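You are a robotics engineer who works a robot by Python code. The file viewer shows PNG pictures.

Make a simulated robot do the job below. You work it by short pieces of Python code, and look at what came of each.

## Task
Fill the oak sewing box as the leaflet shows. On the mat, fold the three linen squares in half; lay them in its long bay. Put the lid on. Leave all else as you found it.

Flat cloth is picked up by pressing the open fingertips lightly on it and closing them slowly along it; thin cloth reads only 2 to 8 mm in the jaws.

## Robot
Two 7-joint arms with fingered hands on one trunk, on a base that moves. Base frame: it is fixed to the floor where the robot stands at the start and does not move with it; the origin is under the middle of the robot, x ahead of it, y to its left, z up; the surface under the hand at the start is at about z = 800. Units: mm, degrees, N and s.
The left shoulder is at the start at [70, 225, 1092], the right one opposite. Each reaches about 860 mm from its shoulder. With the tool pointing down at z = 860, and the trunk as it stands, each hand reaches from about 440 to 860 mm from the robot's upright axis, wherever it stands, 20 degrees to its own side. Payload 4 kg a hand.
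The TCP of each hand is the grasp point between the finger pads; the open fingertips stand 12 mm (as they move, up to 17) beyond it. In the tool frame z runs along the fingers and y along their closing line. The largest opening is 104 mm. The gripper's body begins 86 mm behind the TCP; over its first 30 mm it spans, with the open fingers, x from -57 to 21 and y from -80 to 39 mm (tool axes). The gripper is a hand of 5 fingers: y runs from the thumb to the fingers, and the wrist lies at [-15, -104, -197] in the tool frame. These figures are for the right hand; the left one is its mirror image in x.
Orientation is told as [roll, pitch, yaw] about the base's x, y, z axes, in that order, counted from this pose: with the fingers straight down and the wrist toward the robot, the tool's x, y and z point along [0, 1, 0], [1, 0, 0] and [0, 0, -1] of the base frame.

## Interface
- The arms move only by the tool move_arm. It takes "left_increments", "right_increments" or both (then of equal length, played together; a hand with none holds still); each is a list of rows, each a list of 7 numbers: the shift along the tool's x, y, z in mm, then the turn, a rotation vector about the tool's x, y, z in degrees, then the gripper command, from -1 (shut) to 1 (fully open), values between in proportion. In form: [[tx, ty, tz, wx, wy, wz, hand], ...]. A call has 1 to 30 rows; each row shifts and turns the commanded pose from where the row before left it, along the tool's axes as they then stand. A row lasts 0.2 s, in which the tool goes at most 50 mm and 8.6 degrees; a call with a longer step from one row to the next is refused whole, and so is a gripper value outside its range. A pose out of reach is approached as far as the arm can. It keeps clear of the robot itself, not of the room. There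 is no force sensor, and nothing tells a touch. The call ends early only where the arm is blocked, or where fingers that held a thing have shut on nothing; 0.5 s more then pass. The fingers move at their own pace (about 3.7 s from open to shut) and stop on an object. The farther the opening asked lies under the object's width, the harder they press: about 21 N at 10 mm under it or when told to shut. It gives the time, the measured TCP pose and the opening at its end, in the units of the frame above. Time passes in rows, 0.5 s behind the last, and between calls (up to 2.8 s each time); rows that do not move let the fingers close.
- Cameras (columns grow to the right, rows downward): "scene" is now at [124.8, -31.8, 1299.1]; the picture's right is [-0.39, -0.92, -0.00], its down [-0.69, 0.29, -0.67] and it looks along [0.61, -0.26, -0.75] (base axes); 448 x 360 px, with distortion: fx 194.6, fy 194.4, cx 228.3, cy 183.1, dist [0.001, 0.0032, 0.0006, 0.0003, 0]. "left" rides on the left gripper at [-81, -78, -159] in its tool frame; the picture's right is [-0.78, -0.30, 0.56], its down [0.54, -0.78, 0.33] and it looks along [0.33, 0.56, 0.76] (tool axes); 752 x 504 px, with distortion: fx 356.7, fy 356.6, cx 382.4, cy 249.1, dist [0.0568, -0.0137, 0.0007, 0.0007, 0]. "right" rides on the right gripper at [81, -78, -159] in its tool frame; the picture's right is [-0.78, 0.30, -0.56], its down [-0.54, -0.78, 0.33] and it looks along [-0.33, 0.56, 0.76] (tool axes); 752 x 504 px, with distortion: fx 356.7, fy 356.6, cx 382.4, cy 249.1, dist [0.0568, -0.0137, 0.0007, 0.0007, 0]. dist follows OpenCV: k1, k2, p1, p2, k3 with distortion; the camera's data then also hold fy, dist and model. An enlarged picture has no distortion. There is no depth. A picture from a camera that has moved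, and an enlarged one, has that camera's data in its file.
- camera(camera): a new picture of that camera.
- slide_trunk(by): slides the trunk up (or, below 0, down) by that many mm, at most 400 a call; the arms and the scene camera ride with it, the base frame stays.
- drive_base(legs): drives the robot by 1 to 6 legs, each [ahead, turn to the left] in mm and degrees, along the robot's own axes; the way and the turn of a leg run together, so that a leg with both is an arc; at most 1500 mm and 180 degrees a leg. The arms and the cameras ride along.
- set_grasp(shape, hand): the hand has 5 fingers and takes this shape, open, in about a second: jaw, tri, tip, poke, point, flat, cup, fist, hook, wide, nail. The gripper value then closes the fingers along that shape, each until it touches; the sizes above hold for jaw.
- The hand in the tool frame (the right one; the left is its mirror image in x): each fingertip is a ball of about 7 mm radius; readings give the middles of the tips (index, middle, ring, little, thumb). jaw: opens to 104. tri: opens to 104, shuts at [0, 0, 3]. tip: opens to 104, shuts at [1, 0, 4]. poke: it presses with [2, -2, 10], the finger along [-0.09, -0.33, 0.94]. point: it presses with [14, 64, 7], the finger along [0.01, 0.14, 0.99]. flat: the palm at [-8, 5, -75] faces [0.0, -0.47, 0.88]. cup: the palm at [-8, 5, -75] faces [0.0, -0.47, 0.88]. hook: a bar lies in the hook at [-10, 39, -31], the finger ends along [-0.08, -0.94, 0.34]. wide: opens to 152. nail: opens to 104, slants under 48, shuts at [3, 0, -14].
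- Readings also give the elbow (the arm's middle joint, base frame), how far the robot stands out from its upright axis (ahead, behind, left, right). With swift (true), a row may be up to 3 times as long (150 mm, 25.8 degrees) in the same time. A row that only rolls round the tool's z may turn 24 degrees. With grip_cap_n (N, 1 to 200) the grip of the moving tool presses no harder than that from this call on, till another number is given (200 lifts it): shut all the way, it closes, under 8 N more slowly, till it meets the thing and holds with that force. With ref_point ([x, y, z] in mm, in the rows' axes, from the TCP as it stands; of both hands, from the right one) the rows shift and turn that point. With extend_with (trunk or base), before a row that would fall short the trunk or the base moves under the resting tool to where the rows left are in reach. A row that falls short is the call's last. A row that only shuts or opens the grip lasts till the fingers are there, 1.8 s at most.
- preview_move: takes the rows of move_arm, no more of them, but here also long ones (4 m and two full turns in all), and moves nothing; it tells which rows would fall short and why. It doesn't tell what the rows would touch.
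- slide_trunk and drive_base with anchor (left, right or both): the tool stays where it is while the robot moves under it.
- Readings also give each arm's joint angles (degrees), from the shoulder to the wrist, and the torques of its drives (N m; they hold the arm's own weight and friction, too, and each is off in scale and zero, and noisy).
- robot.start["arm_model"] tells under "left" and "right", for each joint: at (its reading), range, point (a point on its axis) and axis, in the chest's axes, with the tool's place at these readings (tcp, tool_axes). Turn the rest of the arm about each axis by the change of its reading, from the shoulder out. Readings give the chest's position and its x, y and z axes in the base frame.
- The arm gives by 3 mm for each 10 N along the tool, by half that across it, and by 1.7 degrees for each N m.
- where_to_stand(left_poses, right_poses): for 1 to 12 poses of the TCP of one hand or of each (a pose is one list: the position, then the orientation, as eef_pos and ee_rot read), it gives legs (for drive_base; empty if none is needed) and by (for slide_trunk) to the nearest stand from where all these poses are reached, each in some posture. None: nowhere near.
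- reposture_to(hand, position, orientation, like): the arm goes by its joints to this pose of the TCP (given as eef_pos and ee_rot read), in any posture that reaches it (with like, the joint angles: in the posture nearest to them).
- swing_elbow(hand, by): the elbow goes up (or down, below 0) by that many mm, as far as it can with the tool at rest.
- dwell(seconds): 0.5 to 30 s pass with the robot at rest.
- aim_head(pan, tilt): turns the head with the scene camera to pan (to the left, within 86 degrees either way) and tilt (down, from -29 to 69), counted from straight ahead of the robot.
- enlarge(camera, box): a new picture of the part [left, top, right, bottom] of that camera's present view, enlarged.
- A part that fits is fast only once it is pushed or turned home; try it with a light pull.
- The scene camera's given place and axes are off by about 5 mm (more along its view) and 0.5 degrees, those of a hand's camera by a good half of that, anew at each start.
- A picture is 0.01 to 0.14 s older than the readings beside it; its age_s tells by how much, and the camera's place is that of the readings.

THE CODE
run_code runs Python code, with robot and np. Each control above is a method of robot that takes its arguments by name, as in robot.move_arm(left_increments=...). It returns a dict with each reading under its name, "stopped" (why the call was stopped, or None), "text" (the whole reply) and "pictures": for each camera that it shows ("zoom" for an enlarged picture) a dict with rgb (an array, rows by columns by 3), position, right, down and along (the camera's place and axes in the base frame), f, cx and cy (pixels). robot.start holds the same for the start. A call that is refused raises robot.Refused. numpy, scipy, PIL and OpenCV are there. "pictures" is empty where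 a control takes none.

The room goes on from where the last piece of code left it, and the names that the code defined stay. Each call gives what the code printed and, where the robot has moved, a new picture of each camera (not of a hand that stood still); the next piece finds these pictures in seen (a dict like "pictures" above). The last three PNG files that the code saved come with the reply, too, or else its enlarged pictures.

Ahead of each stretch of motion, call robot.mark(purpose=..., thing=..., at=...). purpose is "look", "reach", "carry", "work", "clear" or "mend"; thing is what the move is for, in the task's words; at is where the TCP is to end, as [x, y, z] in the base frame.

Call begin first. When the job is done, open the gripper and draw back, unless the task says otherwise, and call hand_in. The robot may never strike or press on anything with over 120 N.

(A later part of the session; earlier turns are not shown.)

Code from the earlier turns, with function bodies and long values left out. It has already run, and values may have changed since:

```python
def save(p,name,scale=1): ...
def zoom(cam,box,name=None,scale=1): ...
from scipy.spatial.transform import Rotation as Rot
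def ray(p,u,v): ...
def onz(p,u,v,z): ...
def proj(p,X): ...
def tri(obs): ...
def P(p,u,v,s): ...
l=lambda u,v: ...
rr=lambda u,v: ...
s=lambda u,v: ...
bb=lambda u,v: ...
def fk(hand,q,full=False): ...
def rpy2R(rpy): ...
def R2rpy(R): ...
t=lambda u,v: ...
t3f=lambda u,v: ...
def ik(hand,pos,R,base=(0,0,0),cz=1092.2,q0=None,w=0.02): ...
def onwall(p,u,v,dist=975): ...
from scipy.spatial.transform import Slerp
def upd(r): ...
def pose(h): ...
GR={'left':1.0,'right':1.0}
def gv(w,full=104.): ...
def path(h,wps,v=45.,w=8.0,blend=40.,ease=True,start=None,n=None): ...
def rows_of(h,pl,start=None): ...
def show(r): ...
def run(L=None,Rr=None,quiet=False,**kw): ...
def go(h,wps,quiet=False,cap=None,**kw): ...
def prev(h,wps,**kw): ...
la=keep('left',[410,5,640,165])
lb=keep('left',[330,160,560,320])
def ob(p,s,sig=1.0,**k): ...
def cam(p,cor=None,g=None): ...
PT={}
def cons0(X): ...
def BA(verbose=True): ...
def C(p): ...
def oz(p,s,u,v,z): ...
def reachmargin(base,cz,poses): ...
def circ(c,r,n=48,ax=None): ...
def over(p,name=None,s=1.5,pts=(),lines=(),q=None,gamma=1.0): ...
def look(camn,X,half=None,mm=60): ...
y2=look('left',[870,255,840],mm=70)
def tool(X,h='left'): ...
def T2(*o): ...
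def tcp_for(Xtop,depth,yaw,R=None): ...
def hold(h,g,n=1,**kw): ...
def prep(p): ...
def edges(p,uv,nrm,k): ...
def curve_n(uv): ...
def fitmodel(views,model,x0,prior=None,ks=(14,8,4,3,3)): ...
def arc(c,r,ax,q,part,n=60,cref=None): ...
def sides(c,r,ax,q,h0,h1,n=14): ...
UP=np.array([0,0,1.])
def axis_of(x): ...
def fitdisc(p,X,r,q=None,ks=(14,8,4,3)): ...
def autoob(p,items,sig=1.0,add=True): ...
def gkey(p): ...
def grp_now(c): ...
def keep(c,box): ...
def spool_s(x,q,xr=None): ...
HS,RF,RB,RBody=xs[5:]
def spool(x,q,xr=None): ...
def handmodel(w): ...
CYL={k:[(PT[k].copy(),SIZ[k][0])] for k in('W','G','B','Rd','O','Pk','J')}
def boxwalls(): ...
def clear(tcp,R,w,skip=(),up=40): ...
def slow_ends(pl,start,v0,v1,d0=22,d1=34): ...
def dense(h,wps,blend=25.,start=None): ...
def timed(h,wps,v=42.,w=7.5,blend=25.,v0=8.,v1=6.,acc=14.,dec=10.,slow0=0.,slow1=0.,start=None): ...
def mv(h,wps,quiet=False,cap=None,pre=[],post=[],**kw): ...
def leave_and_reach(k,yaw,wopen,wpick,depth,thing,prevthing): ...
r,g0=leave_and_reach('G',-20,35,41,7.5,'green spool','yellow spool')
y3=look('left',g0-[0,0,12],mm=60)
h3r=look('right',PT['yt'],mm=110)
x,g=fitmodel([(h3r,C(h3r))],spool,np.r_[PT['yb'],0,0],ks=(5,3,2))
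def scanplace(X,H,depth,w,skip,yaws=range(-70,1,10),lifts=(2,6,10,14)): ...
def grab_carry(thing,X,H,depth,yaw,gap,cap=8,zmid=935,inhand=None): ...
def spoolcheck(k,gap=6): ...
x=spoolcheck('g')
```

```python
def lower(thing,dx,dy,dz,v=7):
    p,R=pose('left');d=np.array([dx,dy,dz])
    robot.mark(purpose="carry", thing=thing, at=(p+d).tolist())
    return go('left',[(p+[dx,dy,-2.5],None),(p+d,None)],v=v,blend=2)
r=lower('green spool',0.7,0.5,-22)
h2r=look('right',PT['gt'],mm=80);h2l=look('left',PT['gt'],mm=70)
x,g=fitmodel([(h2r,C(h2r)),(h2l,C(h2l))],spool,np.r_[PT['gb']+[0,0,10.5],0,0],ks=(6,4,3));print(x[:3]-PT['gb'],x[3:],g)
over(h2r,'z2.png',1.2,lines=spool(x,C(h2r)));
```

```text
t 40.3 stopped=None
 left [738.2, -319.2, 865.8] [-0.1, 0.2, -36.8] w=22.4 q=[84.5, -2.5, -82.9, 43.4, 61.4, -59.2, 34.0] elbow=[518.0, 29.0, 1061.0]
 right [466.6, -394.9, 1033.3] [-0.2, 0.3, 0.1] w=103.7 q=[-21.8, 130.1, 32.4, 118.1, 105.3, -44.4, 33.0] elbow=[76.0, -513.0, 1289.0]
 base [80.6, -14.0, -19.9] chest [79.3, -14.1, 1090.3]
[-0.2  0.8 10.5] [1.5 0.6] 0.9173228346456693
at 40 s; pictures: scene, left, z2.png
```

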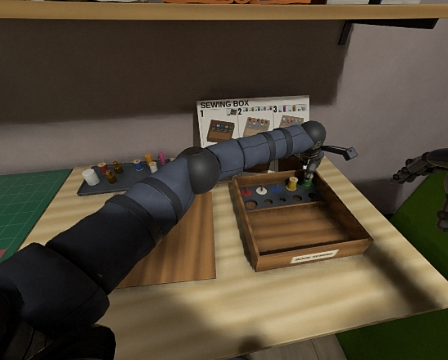

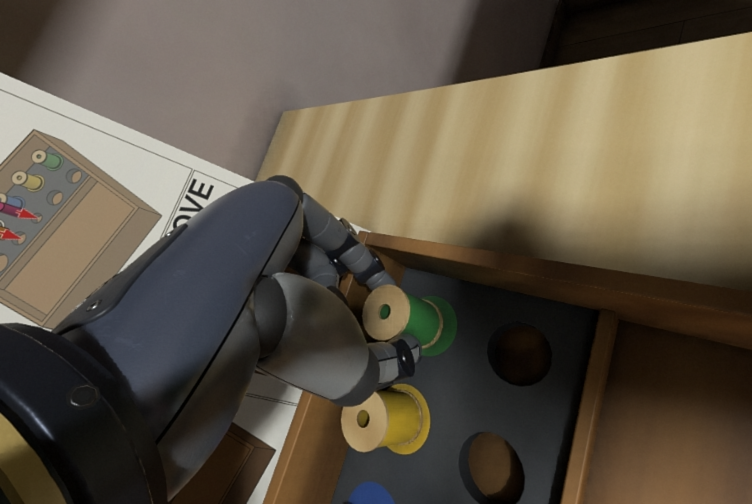

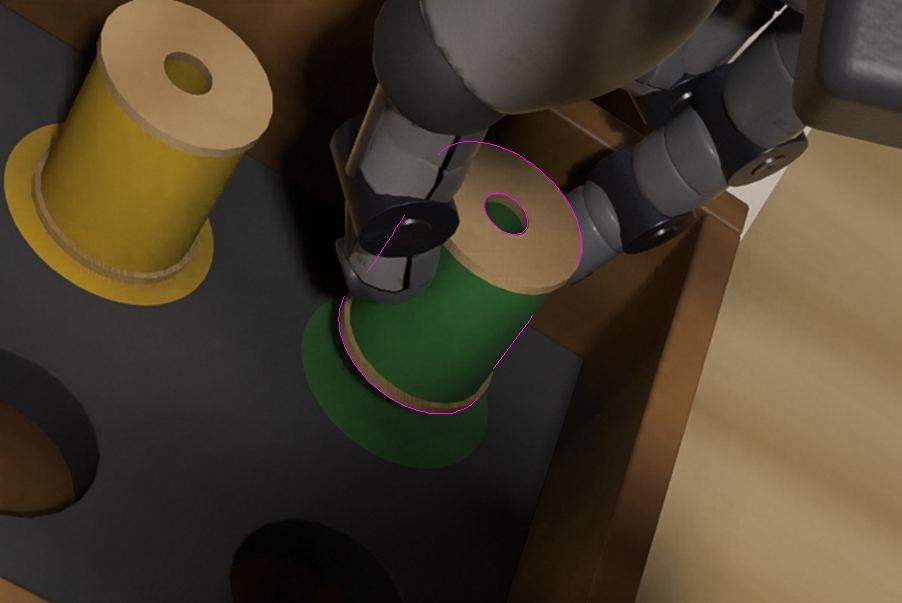

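```python
def pickcheck(k,g0):
    y3=look('left',g0-[0,0,12],mm=60)
    x,g=fitmodel([(y3,C(y3))],spool,np.r_[PT[k]-[0,0,HS],0,0],prior=lambda x:[x[3]*5,x[4]*5,(x[2]-PT[k][2]+HS)*3],ks=(10,6,4,3));print(k,x,g,'tool',tool(x[:3]))
    over(y3,'z1.png',1.0,lines=spool(x,C(y3)))
def seatcheck(ks_):
    h=look('right',np.mean([PT[k+'t'] for k in ks_],0),mm=60+35*len(ks_));ln=[]
    for k in ks_:
        x,g=fitmodel([(h,C(h))],spool,np.r_[PT[k+'b'],0,0],ks=(4,3,2));print('seat',k,x[:3]-PT[k+'b'],x[3:],round(g,2));ln+=spool(x,C(h))
    over(h,'z2.png',1.2,lines=ln)
r,g0=leave_and_reach('B',0,33,42,7.5,'blue spool','green spool')
CYL['G']=[(PT['gb']+[0,0,HS],14.5)]
pickcheck('B',g0);seatcheck('yg')
```

```text
t 46.5 stopped=None
 left [860.5, 336.3, 837.9] [-0.1, -0.2, -0.2] w=42.9 q=[75.5, 68.7, -78.8, 63.6, 75.1, -49.8, 18.9] elbow=[451.0, 410.0, 1060.0]
 right [466.7, -394.7, 1033.2] [-0.2, 0.3, 0.1] w=103.7 q=[-21.9, 130.1, 32.4, 118.2, 105.2, -44.3, 33.1] elbow=[76.1, -514.0, 1290.0]
 base [80.6, -14.0, -19.9] chest [79.4, -13.9, 1091.0]
B [860.  336.1 803.3   0.    0. ] 0.9640287769784173 tool [-0.2 -0.7 34.6]
seat y [ 0.8 -0.6 -0.3] [-0.2 -0.1] 0.98
seat g [-0.1 -0.4 -0.1] [-0.2  0.1] 0.98
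at 46 s; pictures: scene, left, z1.png, z2.png
```

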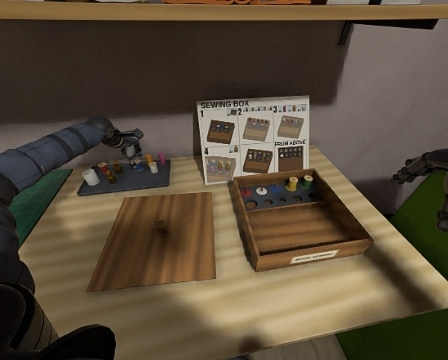

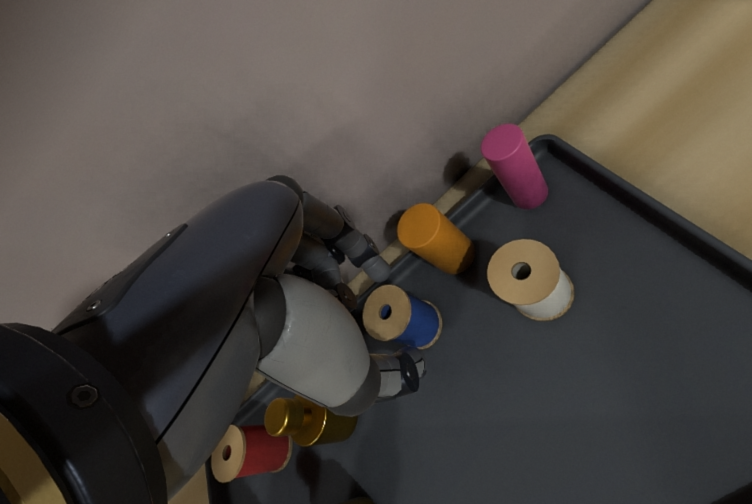

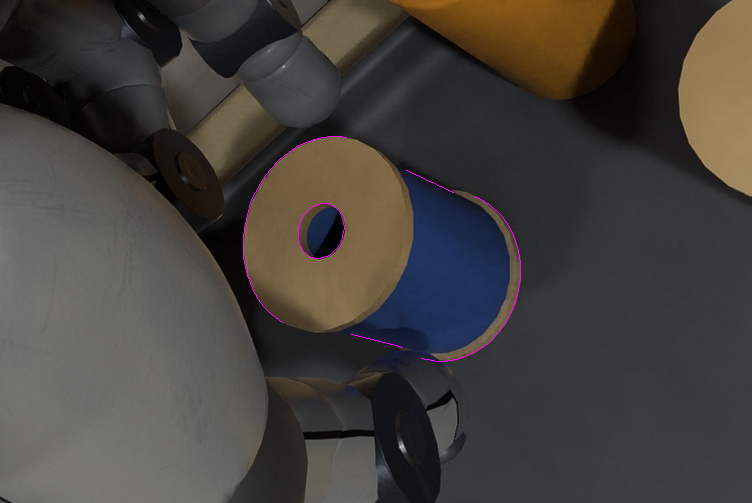

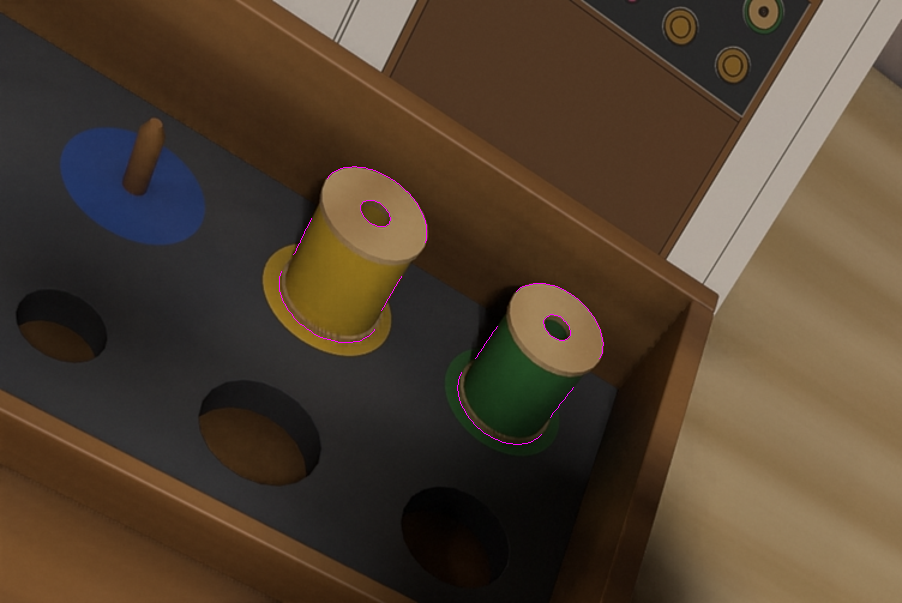

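```python
r=grab_carry('blue spool',PT['bt'],HS,7.5,-52,6)
x=spoolcheck('b')
```

```text
width 26.7
t 52.6 stopped=None
 left [719.4, -210.0, 887.2] [-0.1, 0.0, -51.9] w=26.2 q=[84.1, 22.6, -81.4, 75.0, 69.6, -59.9, 22.9] elbow=[551.0, 170.0, 1062.0]
 right [466.6, -395.1, 1033.2] [-0.2, 0.3, 0.1] w=103.7 q=[-21.9, 130.1, 32.4, 118.2, 105.2, -44.3, 33.1] elbow=[76.0, -513.0, 1290.0]
 base [80.6, -14.0, -19.9] chest [79.3, -14.3, 1091.0]
 disc left [ 0.1 -0.4  0. ] 18.48 0.97
 disc right [-0.3 -0.2  0. ] 18.52 0.99
spool [ 2.7 -0.8  7.5] [-2.8 -0.8] 0.69
at 53 s; pictures: scene, left, z1.png, z2.png
```

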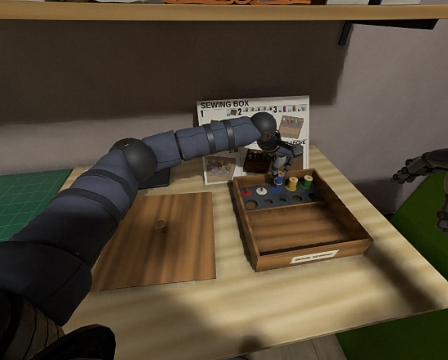

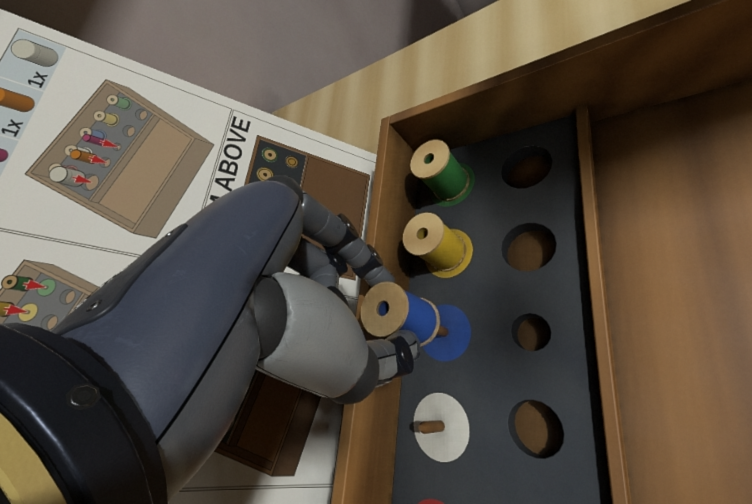

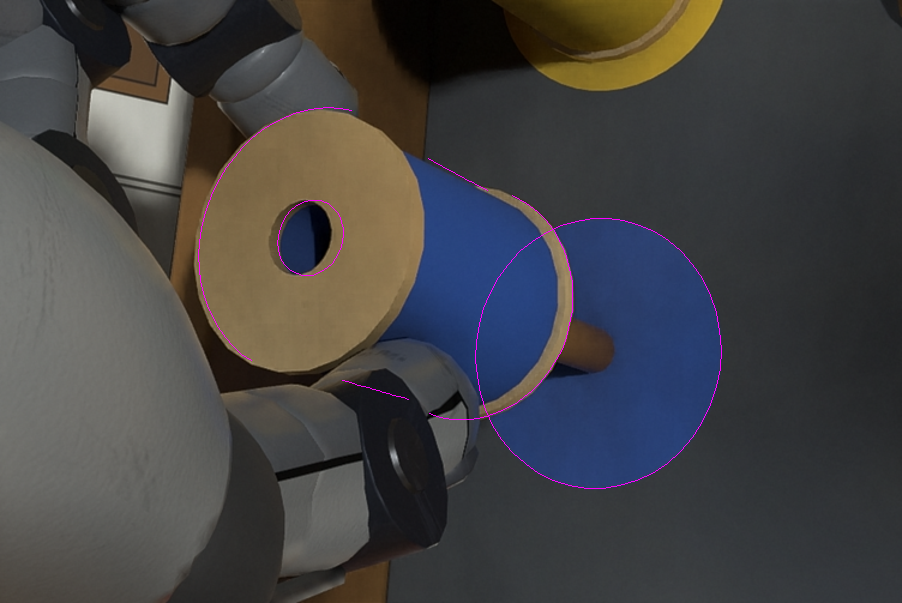

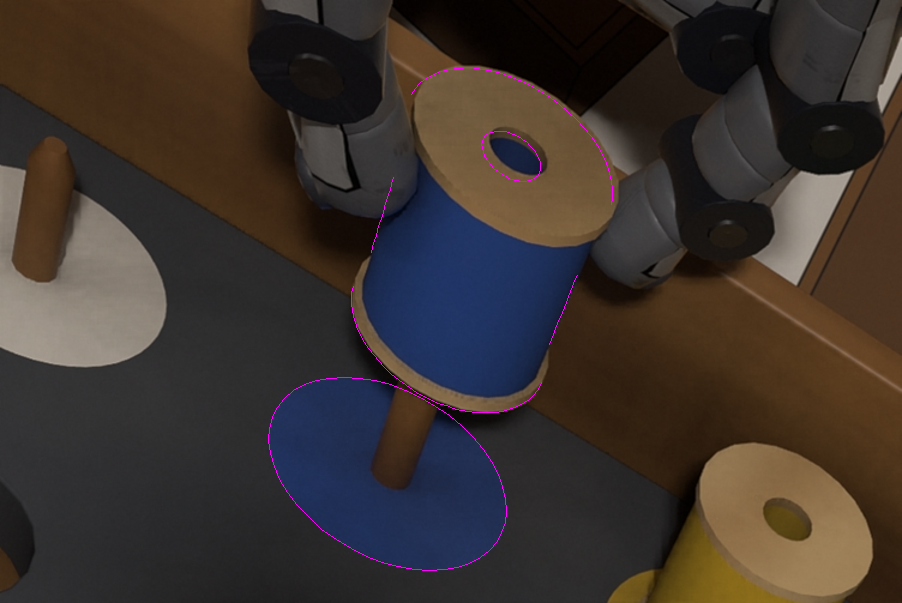

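```python
def multifit(views,model,x0,ks=(10,6,4,3,3),d=2.0,prior=None):
    best=None
    for o in [(0,0),(d,0),(-d,0),(0,d),(0,-d),(d,d),(-d,-d)]:
        x1=np.array(x0,float);x1[:2]+=o
        x,g=fitmodel(views,model,x1,ks=ks,prior=prior)
        if best is None or g>best[1]: best=(x,g)
        if g>0.92: break
    return best
def tie(p_,X,r):
    q_=C(p_);D,rr_,g=fitdisc(p_,X,r,q_);print(' target',p_['cam'],D-X,round(rr_,2),round(g,2));sh=np.zeros(3)
    if g>0.5: sh=-(D-X);q_['position']=q_['position']+sh
    return q_,sh
def spoolcheck(k,gap=6):
    X=PT[k+'t'];a_=look('left',X+[0,0,15],mm=55);b_=look('right',X+[0,0,15],mm=70)
    qa,sh=tie(a_,PT[k+'b'],18.5);qb,_=tie(b_,PT[k+'b'],18.5)
    p,R=pose('left');b0=p+R@np.array([-0.4,0.9,34.])+sh
    x,g=multifit([(a_,qa),(b_,qb)],spool,np.r_[b0,0,0]);print('spool',x[:3]-X,x[3:],round(g,2),'tool',tool(x[:3]-sh))
    x1,g=fitmodel([(a_,qa)],spool,x,ks=(4,3,3));print(' left only',x1[:3]-X,x1[3:],round(g,2))
    over(a_,'z1.png',1.2,lines=spool(x,qa)+[circ(PT[k+'b'],18.5)],q=qa);over(b_,'z2.png',1.2,lines=spool(x,qb)+[circ(PT[k+'b'],18.5)],q=qb)
    return x
x=spoolcheck('b')
```

```text
target left [ 0.1 -0.4  0. ] 18.49 0.98
 target right [-0.3 -0.2  0. ] 18.52 0.99
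spool [ 2.5 -0.8  7.4] [-0.8 -0.2] 0.82 tool [ 0.6  1.5 32.6]
 left only [ 3.1 -0.8  5.8] [ 0.5 -0.7] 0.98
at 53 s; pictures: z1.png, z2.png
```

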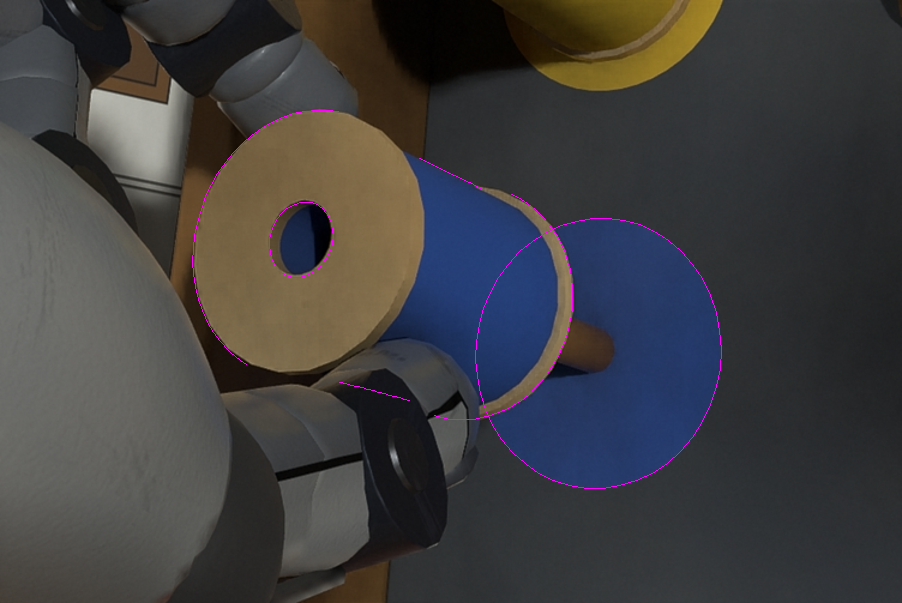

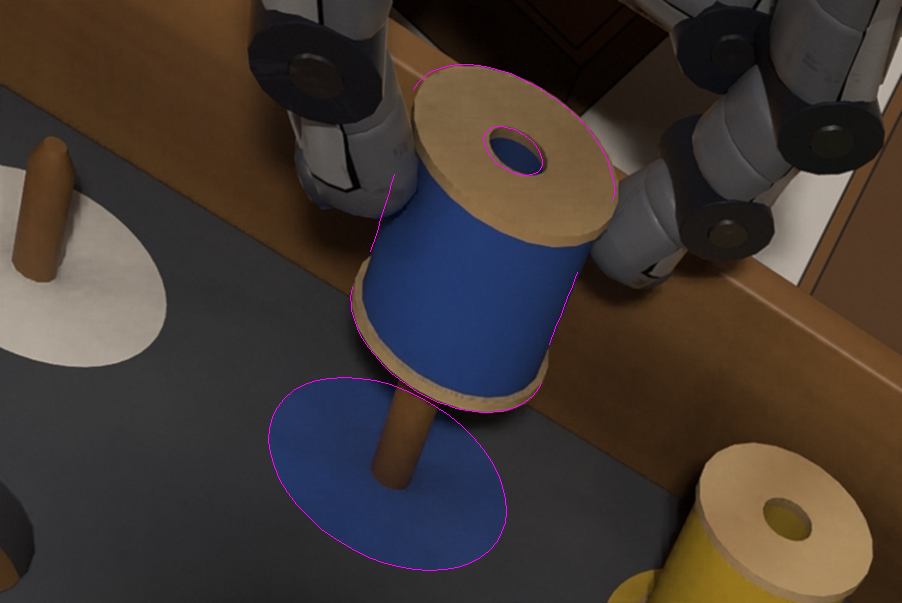

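```python
def lower(thing,dx,dy,dz,v=7):
    p,R=pose('left');d=np.array([dx,dy,dz])
    robot.mark(purpose="carry", thing=thing, at=(p+d).tolist())
    pl=[(p+[dx,dy,-1.5],R,GR['left'])]+path('left',[(p+d,None)],v=v,start=(p+[dx,dy,-1.5],R))
    return run(rows_of('left',pl))
def downcheck(k,lift):
    h2r=look('right',PT[k+'t'],mm=80);h2l=look('left',PT[k+'t'],mm=60)
    x,g=multifit([(h2l,C(h2l))],spool,np.r_[PT[k+'b']+[0,0,lift],0,0],ks=(6,4,3),d=1);print(x[:3]-PT[k+'b'],x[3:],g)
    over(h2r,'z2.png',1.0,lines=spool(x,C(h2r)));
r=lower('blue spool',-2.9,0.8,-28)
downcheck('b',3)
```

```text
t 54.2 stopped=None
 left [716.7, -208.9, 859.4] [-0.1, -0.1, -51.9] w=26.2 q=[81.4, 22.9, -82.2, 75.7, 67.1, -57.7, 24.0] elbow=[549.0, 172.0, 1047.0]
 right [466.6, -394.9, 1033.2] [-0.2, 0.3, 0.1] w=103.7 q=[-21.9, 130.1, 32.4, 118.2, 105.2, -44.3, 33.1] elbow=[76.0, -513.0, 1290.0]
 base [80.6, -14.0, -19.9] chest [79.3, -14.1, 1091.0]
[ 0.4 -0.1  3.3] [ 0.4 -0.7] 0.967741935483871
at 54 s; pictures: scene, left, z2.png
```

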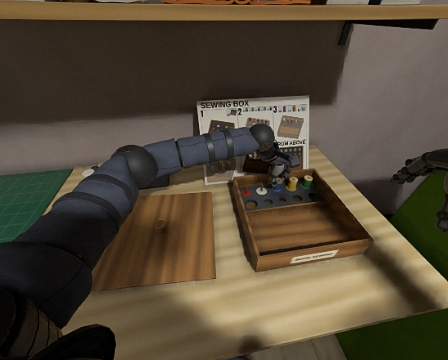

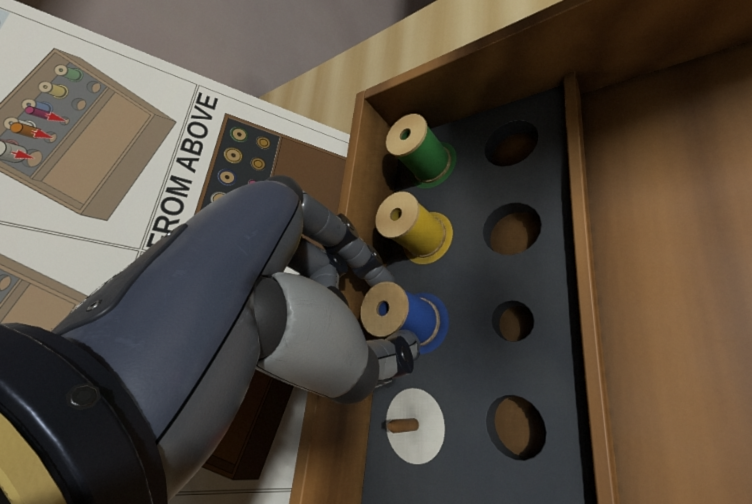

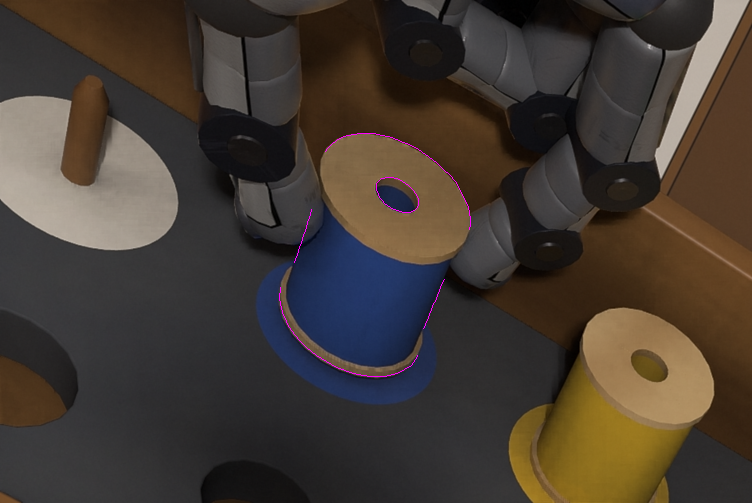

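```python
CYL['B']=[(PT['bb']+[0,0,HS],14.5)]
print([(y,clear(tcp_for(PT['W'],7.5,y),rpy2R([0,0,y]),41,('W',))[:2]) for y in range(-60,11,10)])
r,g0=leave_and_reach('W',0,35,40,7.5,'white spool','blue spool')
pickcheck('W',g0);seatcheck('byg')
```

```text
[(-60, (13.2, 'Pk')), (-50, (11.9, 'Pk')), (-40, (6.8, 'Pk')), (-30, (3.4, 'Pk')), (-20, (2.6, 'Pk')), (-10, (4.5, 'Pk')), (0, (8.1, 'Pk')), (10, (5.0, 'O'))]
t 59.7 stopped=None
 left [841.4, 268.5, 838.8] [0.3, 0.0, 0.2] w=40.0 q=[77.6, 68.3, -82.3, 76.1, 65.8, -53.5, 35.4] elbow=[454.0, 408.0, 1063.0]
 right [466.7, -394.7, 1033.3] [-0.2, 0.3, 0.1] w=103.7 q=[-21.8, 130.1, 32.4, 118.1, 105.3, -44.3, 33.0] elbow=[76.0, -513.0, 1289.0]
 base [80.6, -14.0, -19.9] chest [79.4, -13.9, 1090.6]
W [842.5 268.  803.1  -0.   -0.1] 0.950354609929078 tool [-0.7  1.1 35.7]
seat b [ 0.7  0.4 -0.4] [-0.  -0.1] 1.0
seat y [ 0.9 -0.3 -0.2] [-0.1 -0.2] 0.96
seat g [ 1.7 -0.3 -1.3] [-0.5  0.2] 1.0
at 60 s; pictures: scene, left, z1.png, z2.png
```

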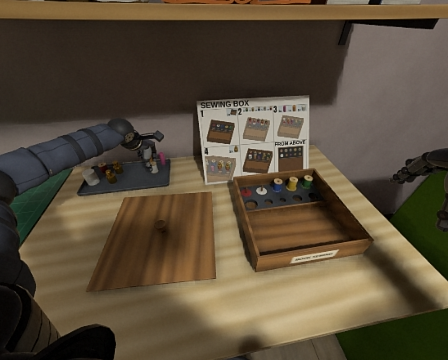

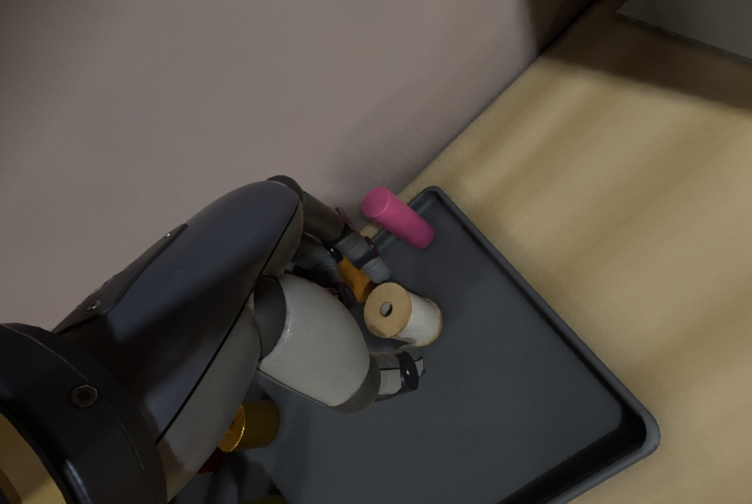

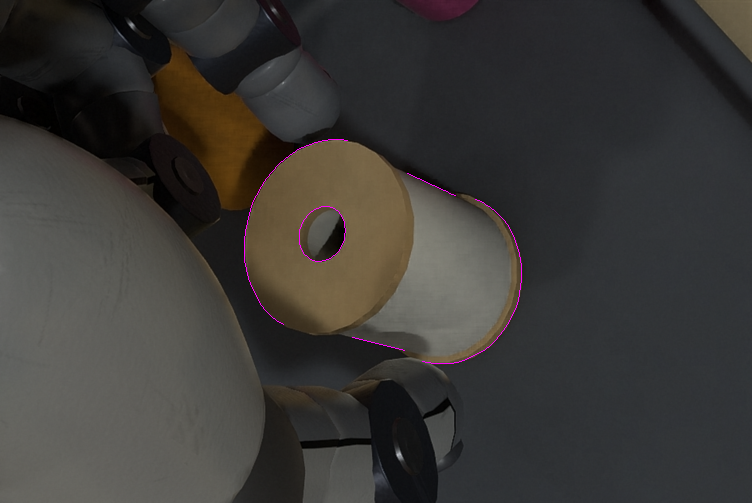

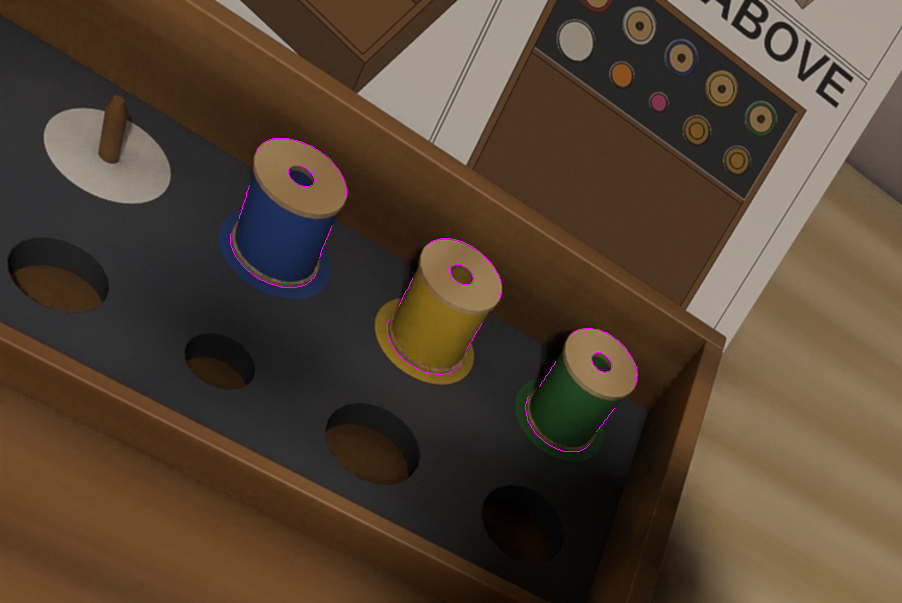

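```python
r=grab_carry('white spool',PT['wt'],HS,6.5,-52,6)
x=spoolcheck('w')
```

```text
width 26.7
t 65.2 stopped=None
 left [708.7, -153.6, 889.7] [0.0, -0.1, -52.1] w=26.5 q=[83.9, 32.8, -81.3, 86.5, 70.3, -60.6, 24.0] elbow=[547.0, 228.0, 1062.0]
 right [466.6, -395.0, 1033.2] [-0.2, 0.3, 0.1] w=103.7 q=[-21.7, 130.1, 32.5, 118.0, 105.5, -44.5, 32.9] elbow=[76.0, -513.0, 1288.0]
 base [80.6, -14.0, -19.9] chest [79.3, -14.2, 1089.2]
 target left [ 0.9 -0.3  0. ] 18.51 0.97
 target right [0.1 0.2 0. ] 18.54 0.96
spool [-1.  -0.2  8.5] [0.3 0.4] 0.85 tool [-0.9  0.8 33.9]
 left only [-0.8 -0.2  7.8] [0.1 0.7] 0.98
at 65 s; pictures: scene, left, z1.png, z2.png
```

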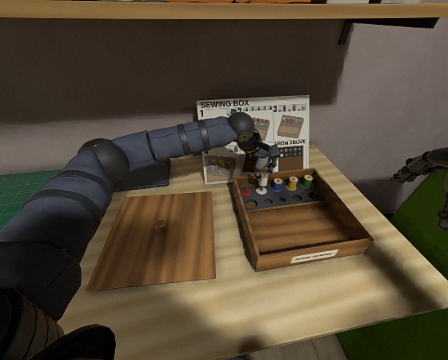

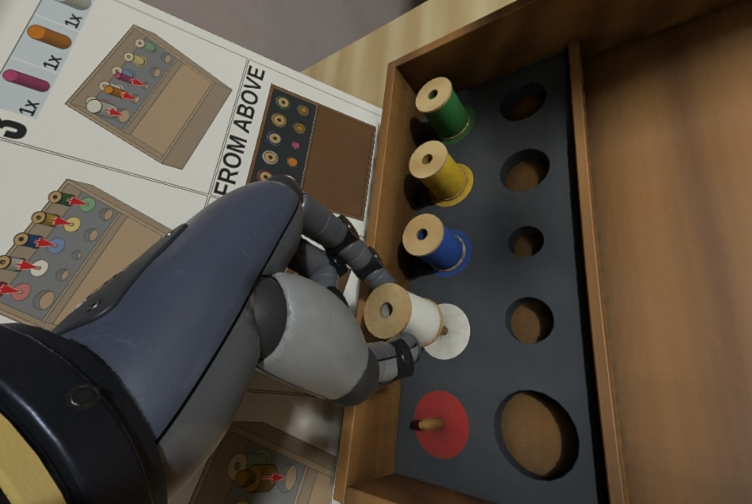

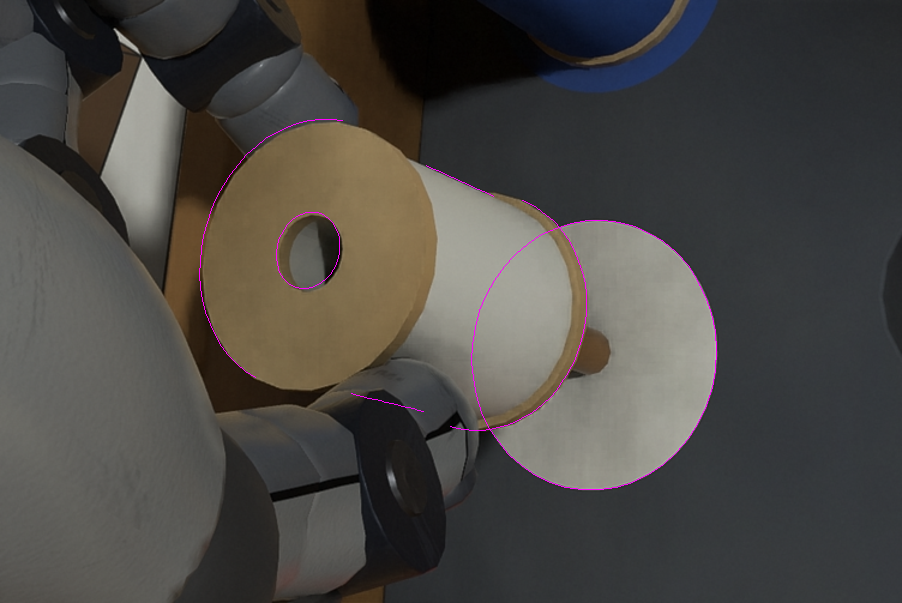

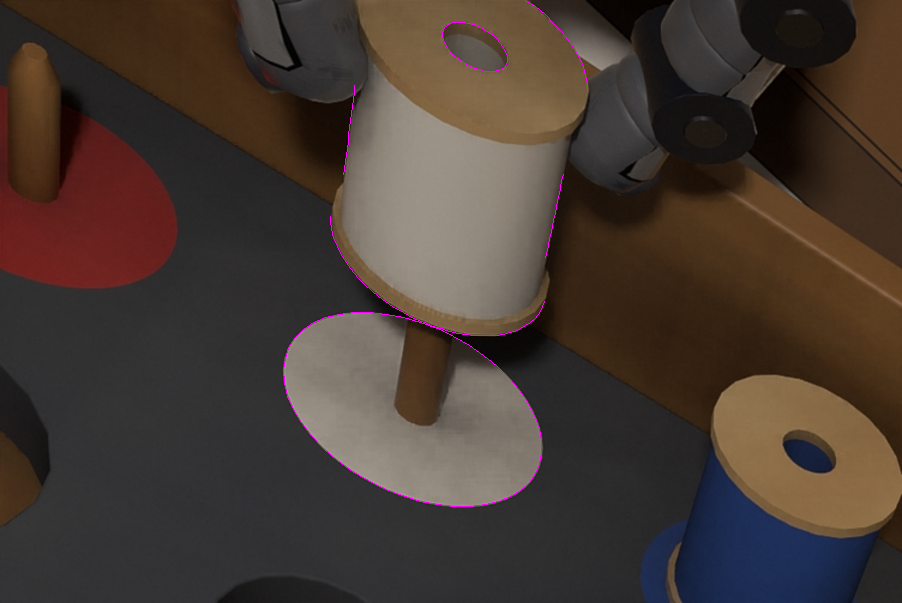

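```python
r=lower('white spool',0.8,0.2,-30.5)
downcheck('w',2.5)
```

```text
t 67.1 stopped=None
 left [709.4, -153.1, 858.5] [0.0, 0.0, -52.1] w=23.2 q=[80.8, 32.8, -82.1, 86.0, 67.8, -57.9, 24.3] elbow=[545.0, 228.0, 1046.0]
 right [466.5, -394.9, 1033.2] [-0.2, 0.3, 0.1] w=103.7 q=[-21.7, 130.1, 32.5, 118.0, 105.5, -44.5, 32.9] elbow=[76.0, -513.0, 1288.0]
 base [80.6, -14.0, -19.9] chest [79.3, -14.1, 1089.1]
[ 1.2 -0.1  1.3] [ 0.3 -0.2] 0.9212598425196851
at 67 s; pictures: scene, left, z2.png
```

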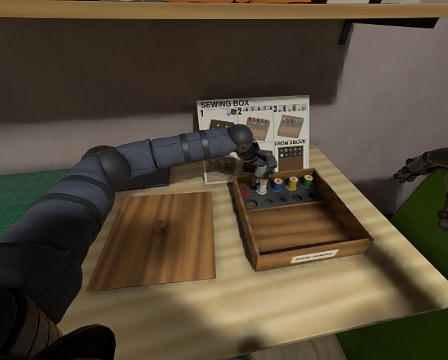

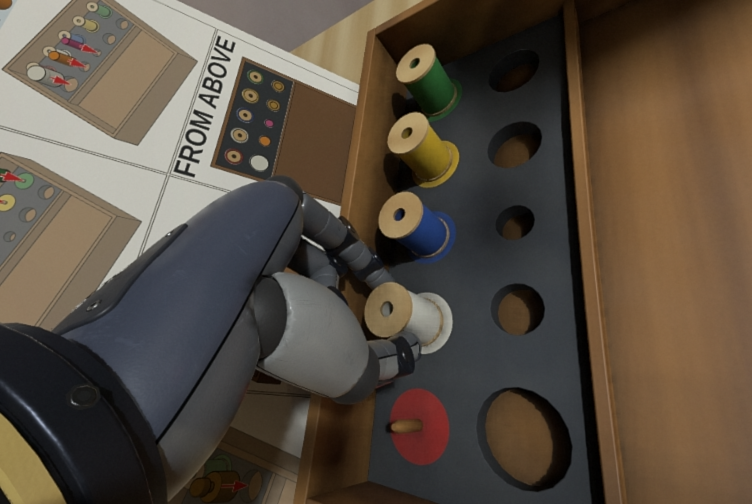

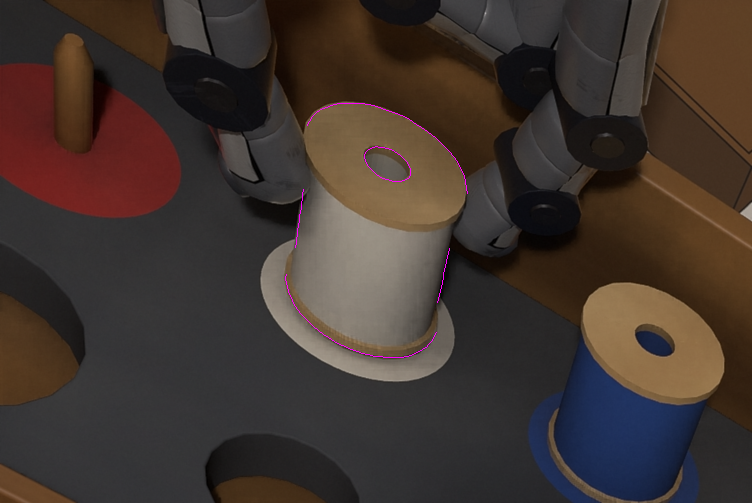

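```python
CYL['W']=[(PT['wb']+[0,0,HS],14.5)]
r,g0=leave_and_reach('Rd',28,35,42,7.0,'red spool','white spool')
pickcheck('Rd',g0);seatcheck('wbyg')
```

```text
t 73.5 stopped=None
 left [835.3, 466.2, 838.3] [0.0, -0.1, 27.9] w=40.2 q=[77.4, 74.7, -83.2, 58.9, 66.4, -53.4, 40.9] elbow=[427.0, 432.0, 1070.0]
 right [466.5, -394.7, 1033.2] [-0.2, 0.3, 0.1] w=103.7 q=[-21.8, 130.1, 32.4, 118.1, 105.3, -44.3, 33.0] elbow=[76.0, -513.0, 1289.0]
 base [80.6, -14.0, -19.9] chest [79.2, -13.9, 1090.5]
Rd [836.2 466.6 803.2   0.1   0.2] 0.9708029197080292 tool [-0.   0.9 35.1]
seat w [ 1.2  0.5 -0.7] [-0.1 -0.2] 0.99
seat b [ 1.   0.5 -0.8] [-0.2 -0.2] 1.0
seat y [ 0.8 -0.3 -0.5] [-0.  -0.3] 0.97
seat g [ 1.  -0.5 -1.2] [-0.2  0.4] 1.0
at 73 s; pictures: scene, left, z1.png, z2.png
```

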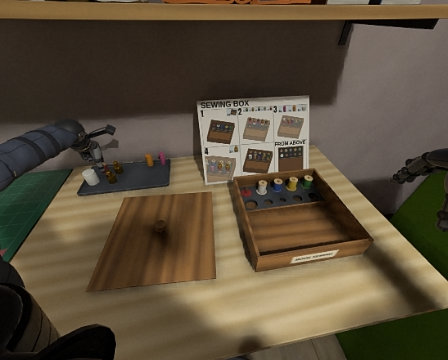

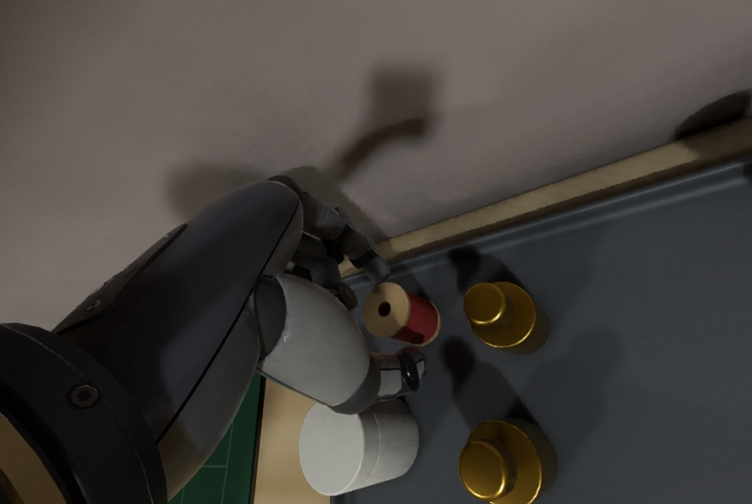

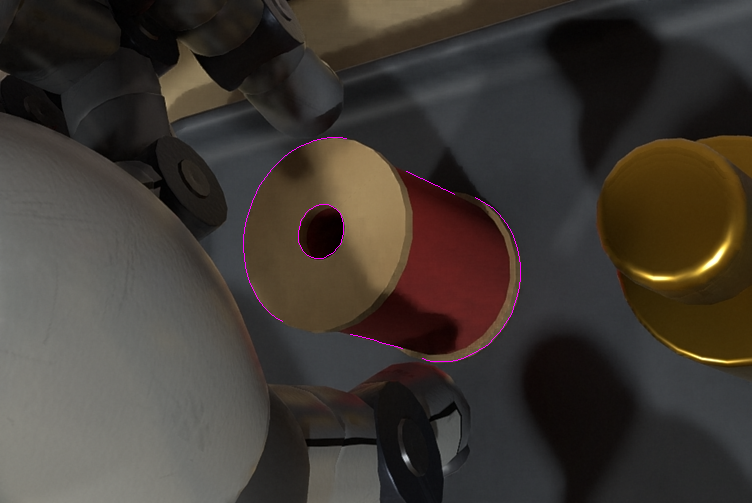

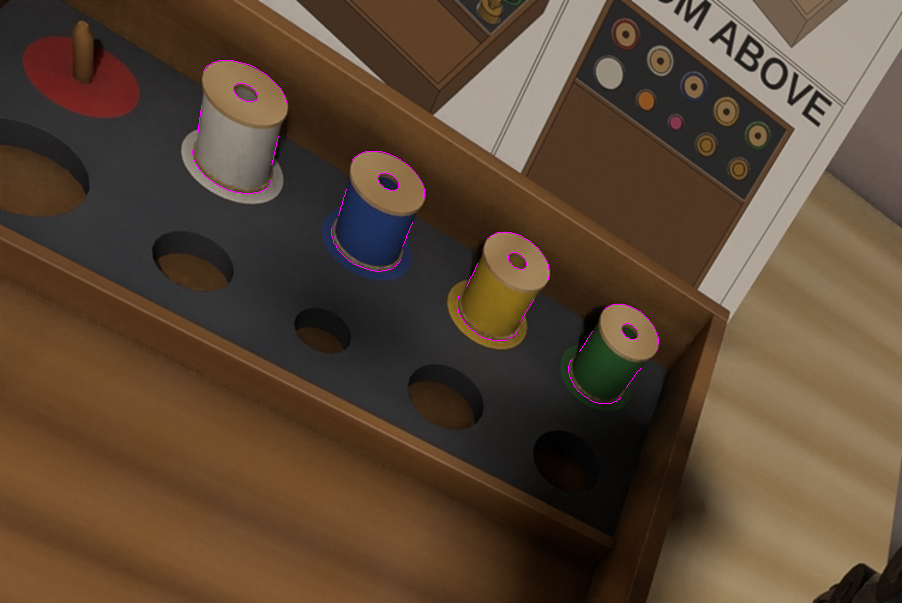

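```python
wl=keep('left',[420,260,640,407]);wl2=keep('left',[280,330,580,504])
r=grab_carry('red spool',PT['rt'],HS,7.0,-38,6)
X=PT['rt'];a_=look('left',X+[0,0,15],mm=55);qa,sh=tie(a_,PT['rb'],18.5)
p,R=pose('left');x,g=multifit([(a_,qa)],spool,np.r_[p+R@np.array([-0.4,0.9,34.5])+sh,0,0]);print(x[:3]-X,x[3:],g,tool(x[:3]-sh))
over(a_,'z1.png',1.2,lines=spool(x,qa)+[circ(PT['rb'],18.5)],q=qa)
b_=look('scene',X+[0,0,15],mm=70);over(b_,'z2.png',2,lines=spool(x,C(b_))+[circ(PT['rb'],18.5)]);
```

```text
width 22.7
t 79.4 stopped=None
 left [700.7, -98.8, 888.6] [0.1, 0.0, -38.0] w=22.4 q=[83.3, 40.8, -81.6, 97.9, 61.2, -66.2, 42.8] elbow=[536.0, 273.0, 1062.0]
 right [466.6, -394.8, 1033.2] [-0.2, 0.3, 0.1] w=103.7 q=[-21.8, 130.1, 32.4, 118.1, 105.3, -44.4, 33.0] elbow=[76.0, -513.0, 1289.0]
 base [80.6, -14.0, -19.9] chest [79.3, -14.0, 1090.2]
 target left [ 0.1 -0.3  0. ] 18.49 0.98
[2.  0.7 6.2] [0.5 0. ] 0.9596774193548387 [ 0.3  0.3 35.1]
at 79 s; pictures: scene, left, z1.png, z2.png
```

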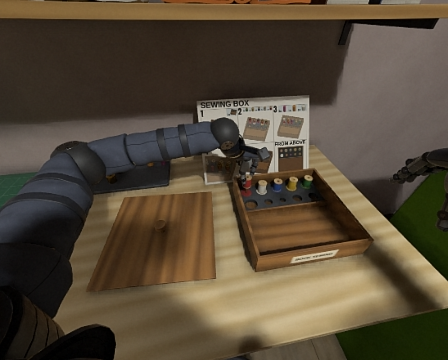

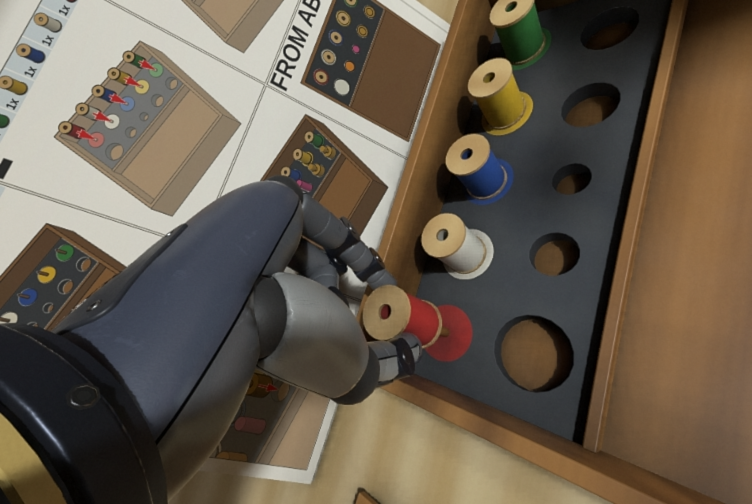

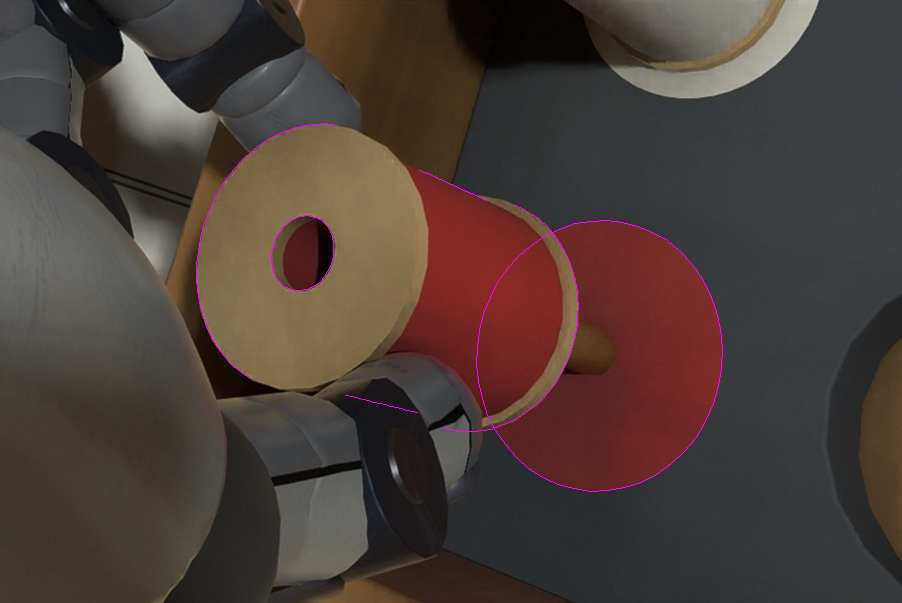

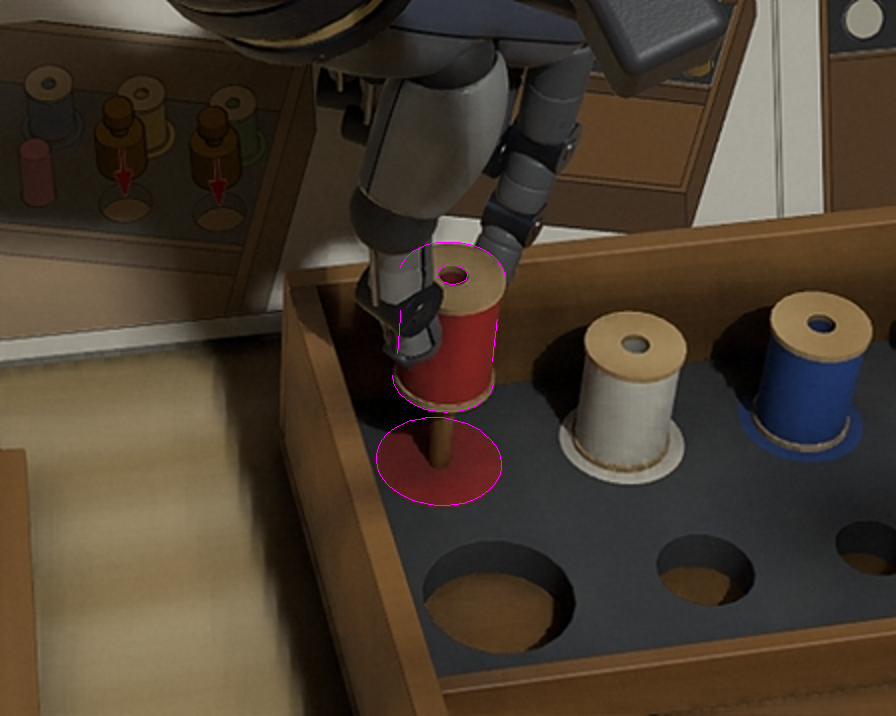

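```python
r=lower('red spool',-2.0,-0.7,-22)
h2l=look('left',PT['rt'],mm=60)
x,g=multifit([(h2l,C(h2l))],spool,np.r_[PT['rb']+[0,0,9.4],0,0],ks=(6,4,3),d=1);print(x[:3]-PT['rb'],x[3:],g)
ZT=803.4
def cylm(b,a,H,r,q,bev=0.4):
    t=b+H*a
    return [arc(t-bev*a,r-bev*.6,a,q,'far',80),arc(b+bev*a,r-bev*.6,a,q,'near',80)]+sides(b,r,a,q,3,H-3,20)
DIM={}
for k,r0,views in (('Pk',9,[y2,la]),('O',12,[y2,la]),('J',19.5,[lb,wl2])):
    V=[(p_,C(p_)) for p_ in views]
    m=lambda x,q,xr:cylm(np.array([x[0],x[1],ZT]),UP,x[2],x[3],q)
    x,g=fitmodel(V,m,[PT[k][0],PT[k][1],PT[k][2]-ZT,r0],ks=(10,6,4,3));print(k,np.round(x,2).tolist(),g);DIM[k]=(x[2],x[3]);PT[k]=np.array([x[0],x[1],ZT+x[2]])
    if k=='J': over(wl2,'z2.png',1.2,lines=m(x,V[1][1],x))
    if k=='O': over(y2,'z1.png',1.0,lines=m(x,V[0][1],x))
save(wl,'z3.png',1.2)
```

```text
t 80.8 stopped=None
 left [698.5, -100.0, 866.3] [0.1, 0.0, -37.9] w=22.4 q=[80.9, 40.7, -82.3, 98.1, 58.7, -64.6, 43.9] elbow=[535.0, 273.0, 1051.0]
 right [466.6, -394.8, 1033.2] [-0.2, 0.3, 0.1] w=103.7 q=[-21.8, 130.1, 32.4, 118.1, 105.3, -44.4, 33.0] elbow=[76.0, -513.0, 1289.0]
 base [80.6, -14.0, -19.9] chest [79.3, -14.0, 1090.2]
[-0.3 -0.7  9.3] [ 0.4 -0. ] 0.9586776859504132
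Pk [894.67, 243.83, 54.16, 9.57] 0.921875
O [887.39, 297.19, 48.14, 12.5] 0.8765957446808511
J [772.86, 481.47, 51.0, 19.97] 0.75
at 81 s; pictures: scene, left, z1.png, z2.png, z3.png
```

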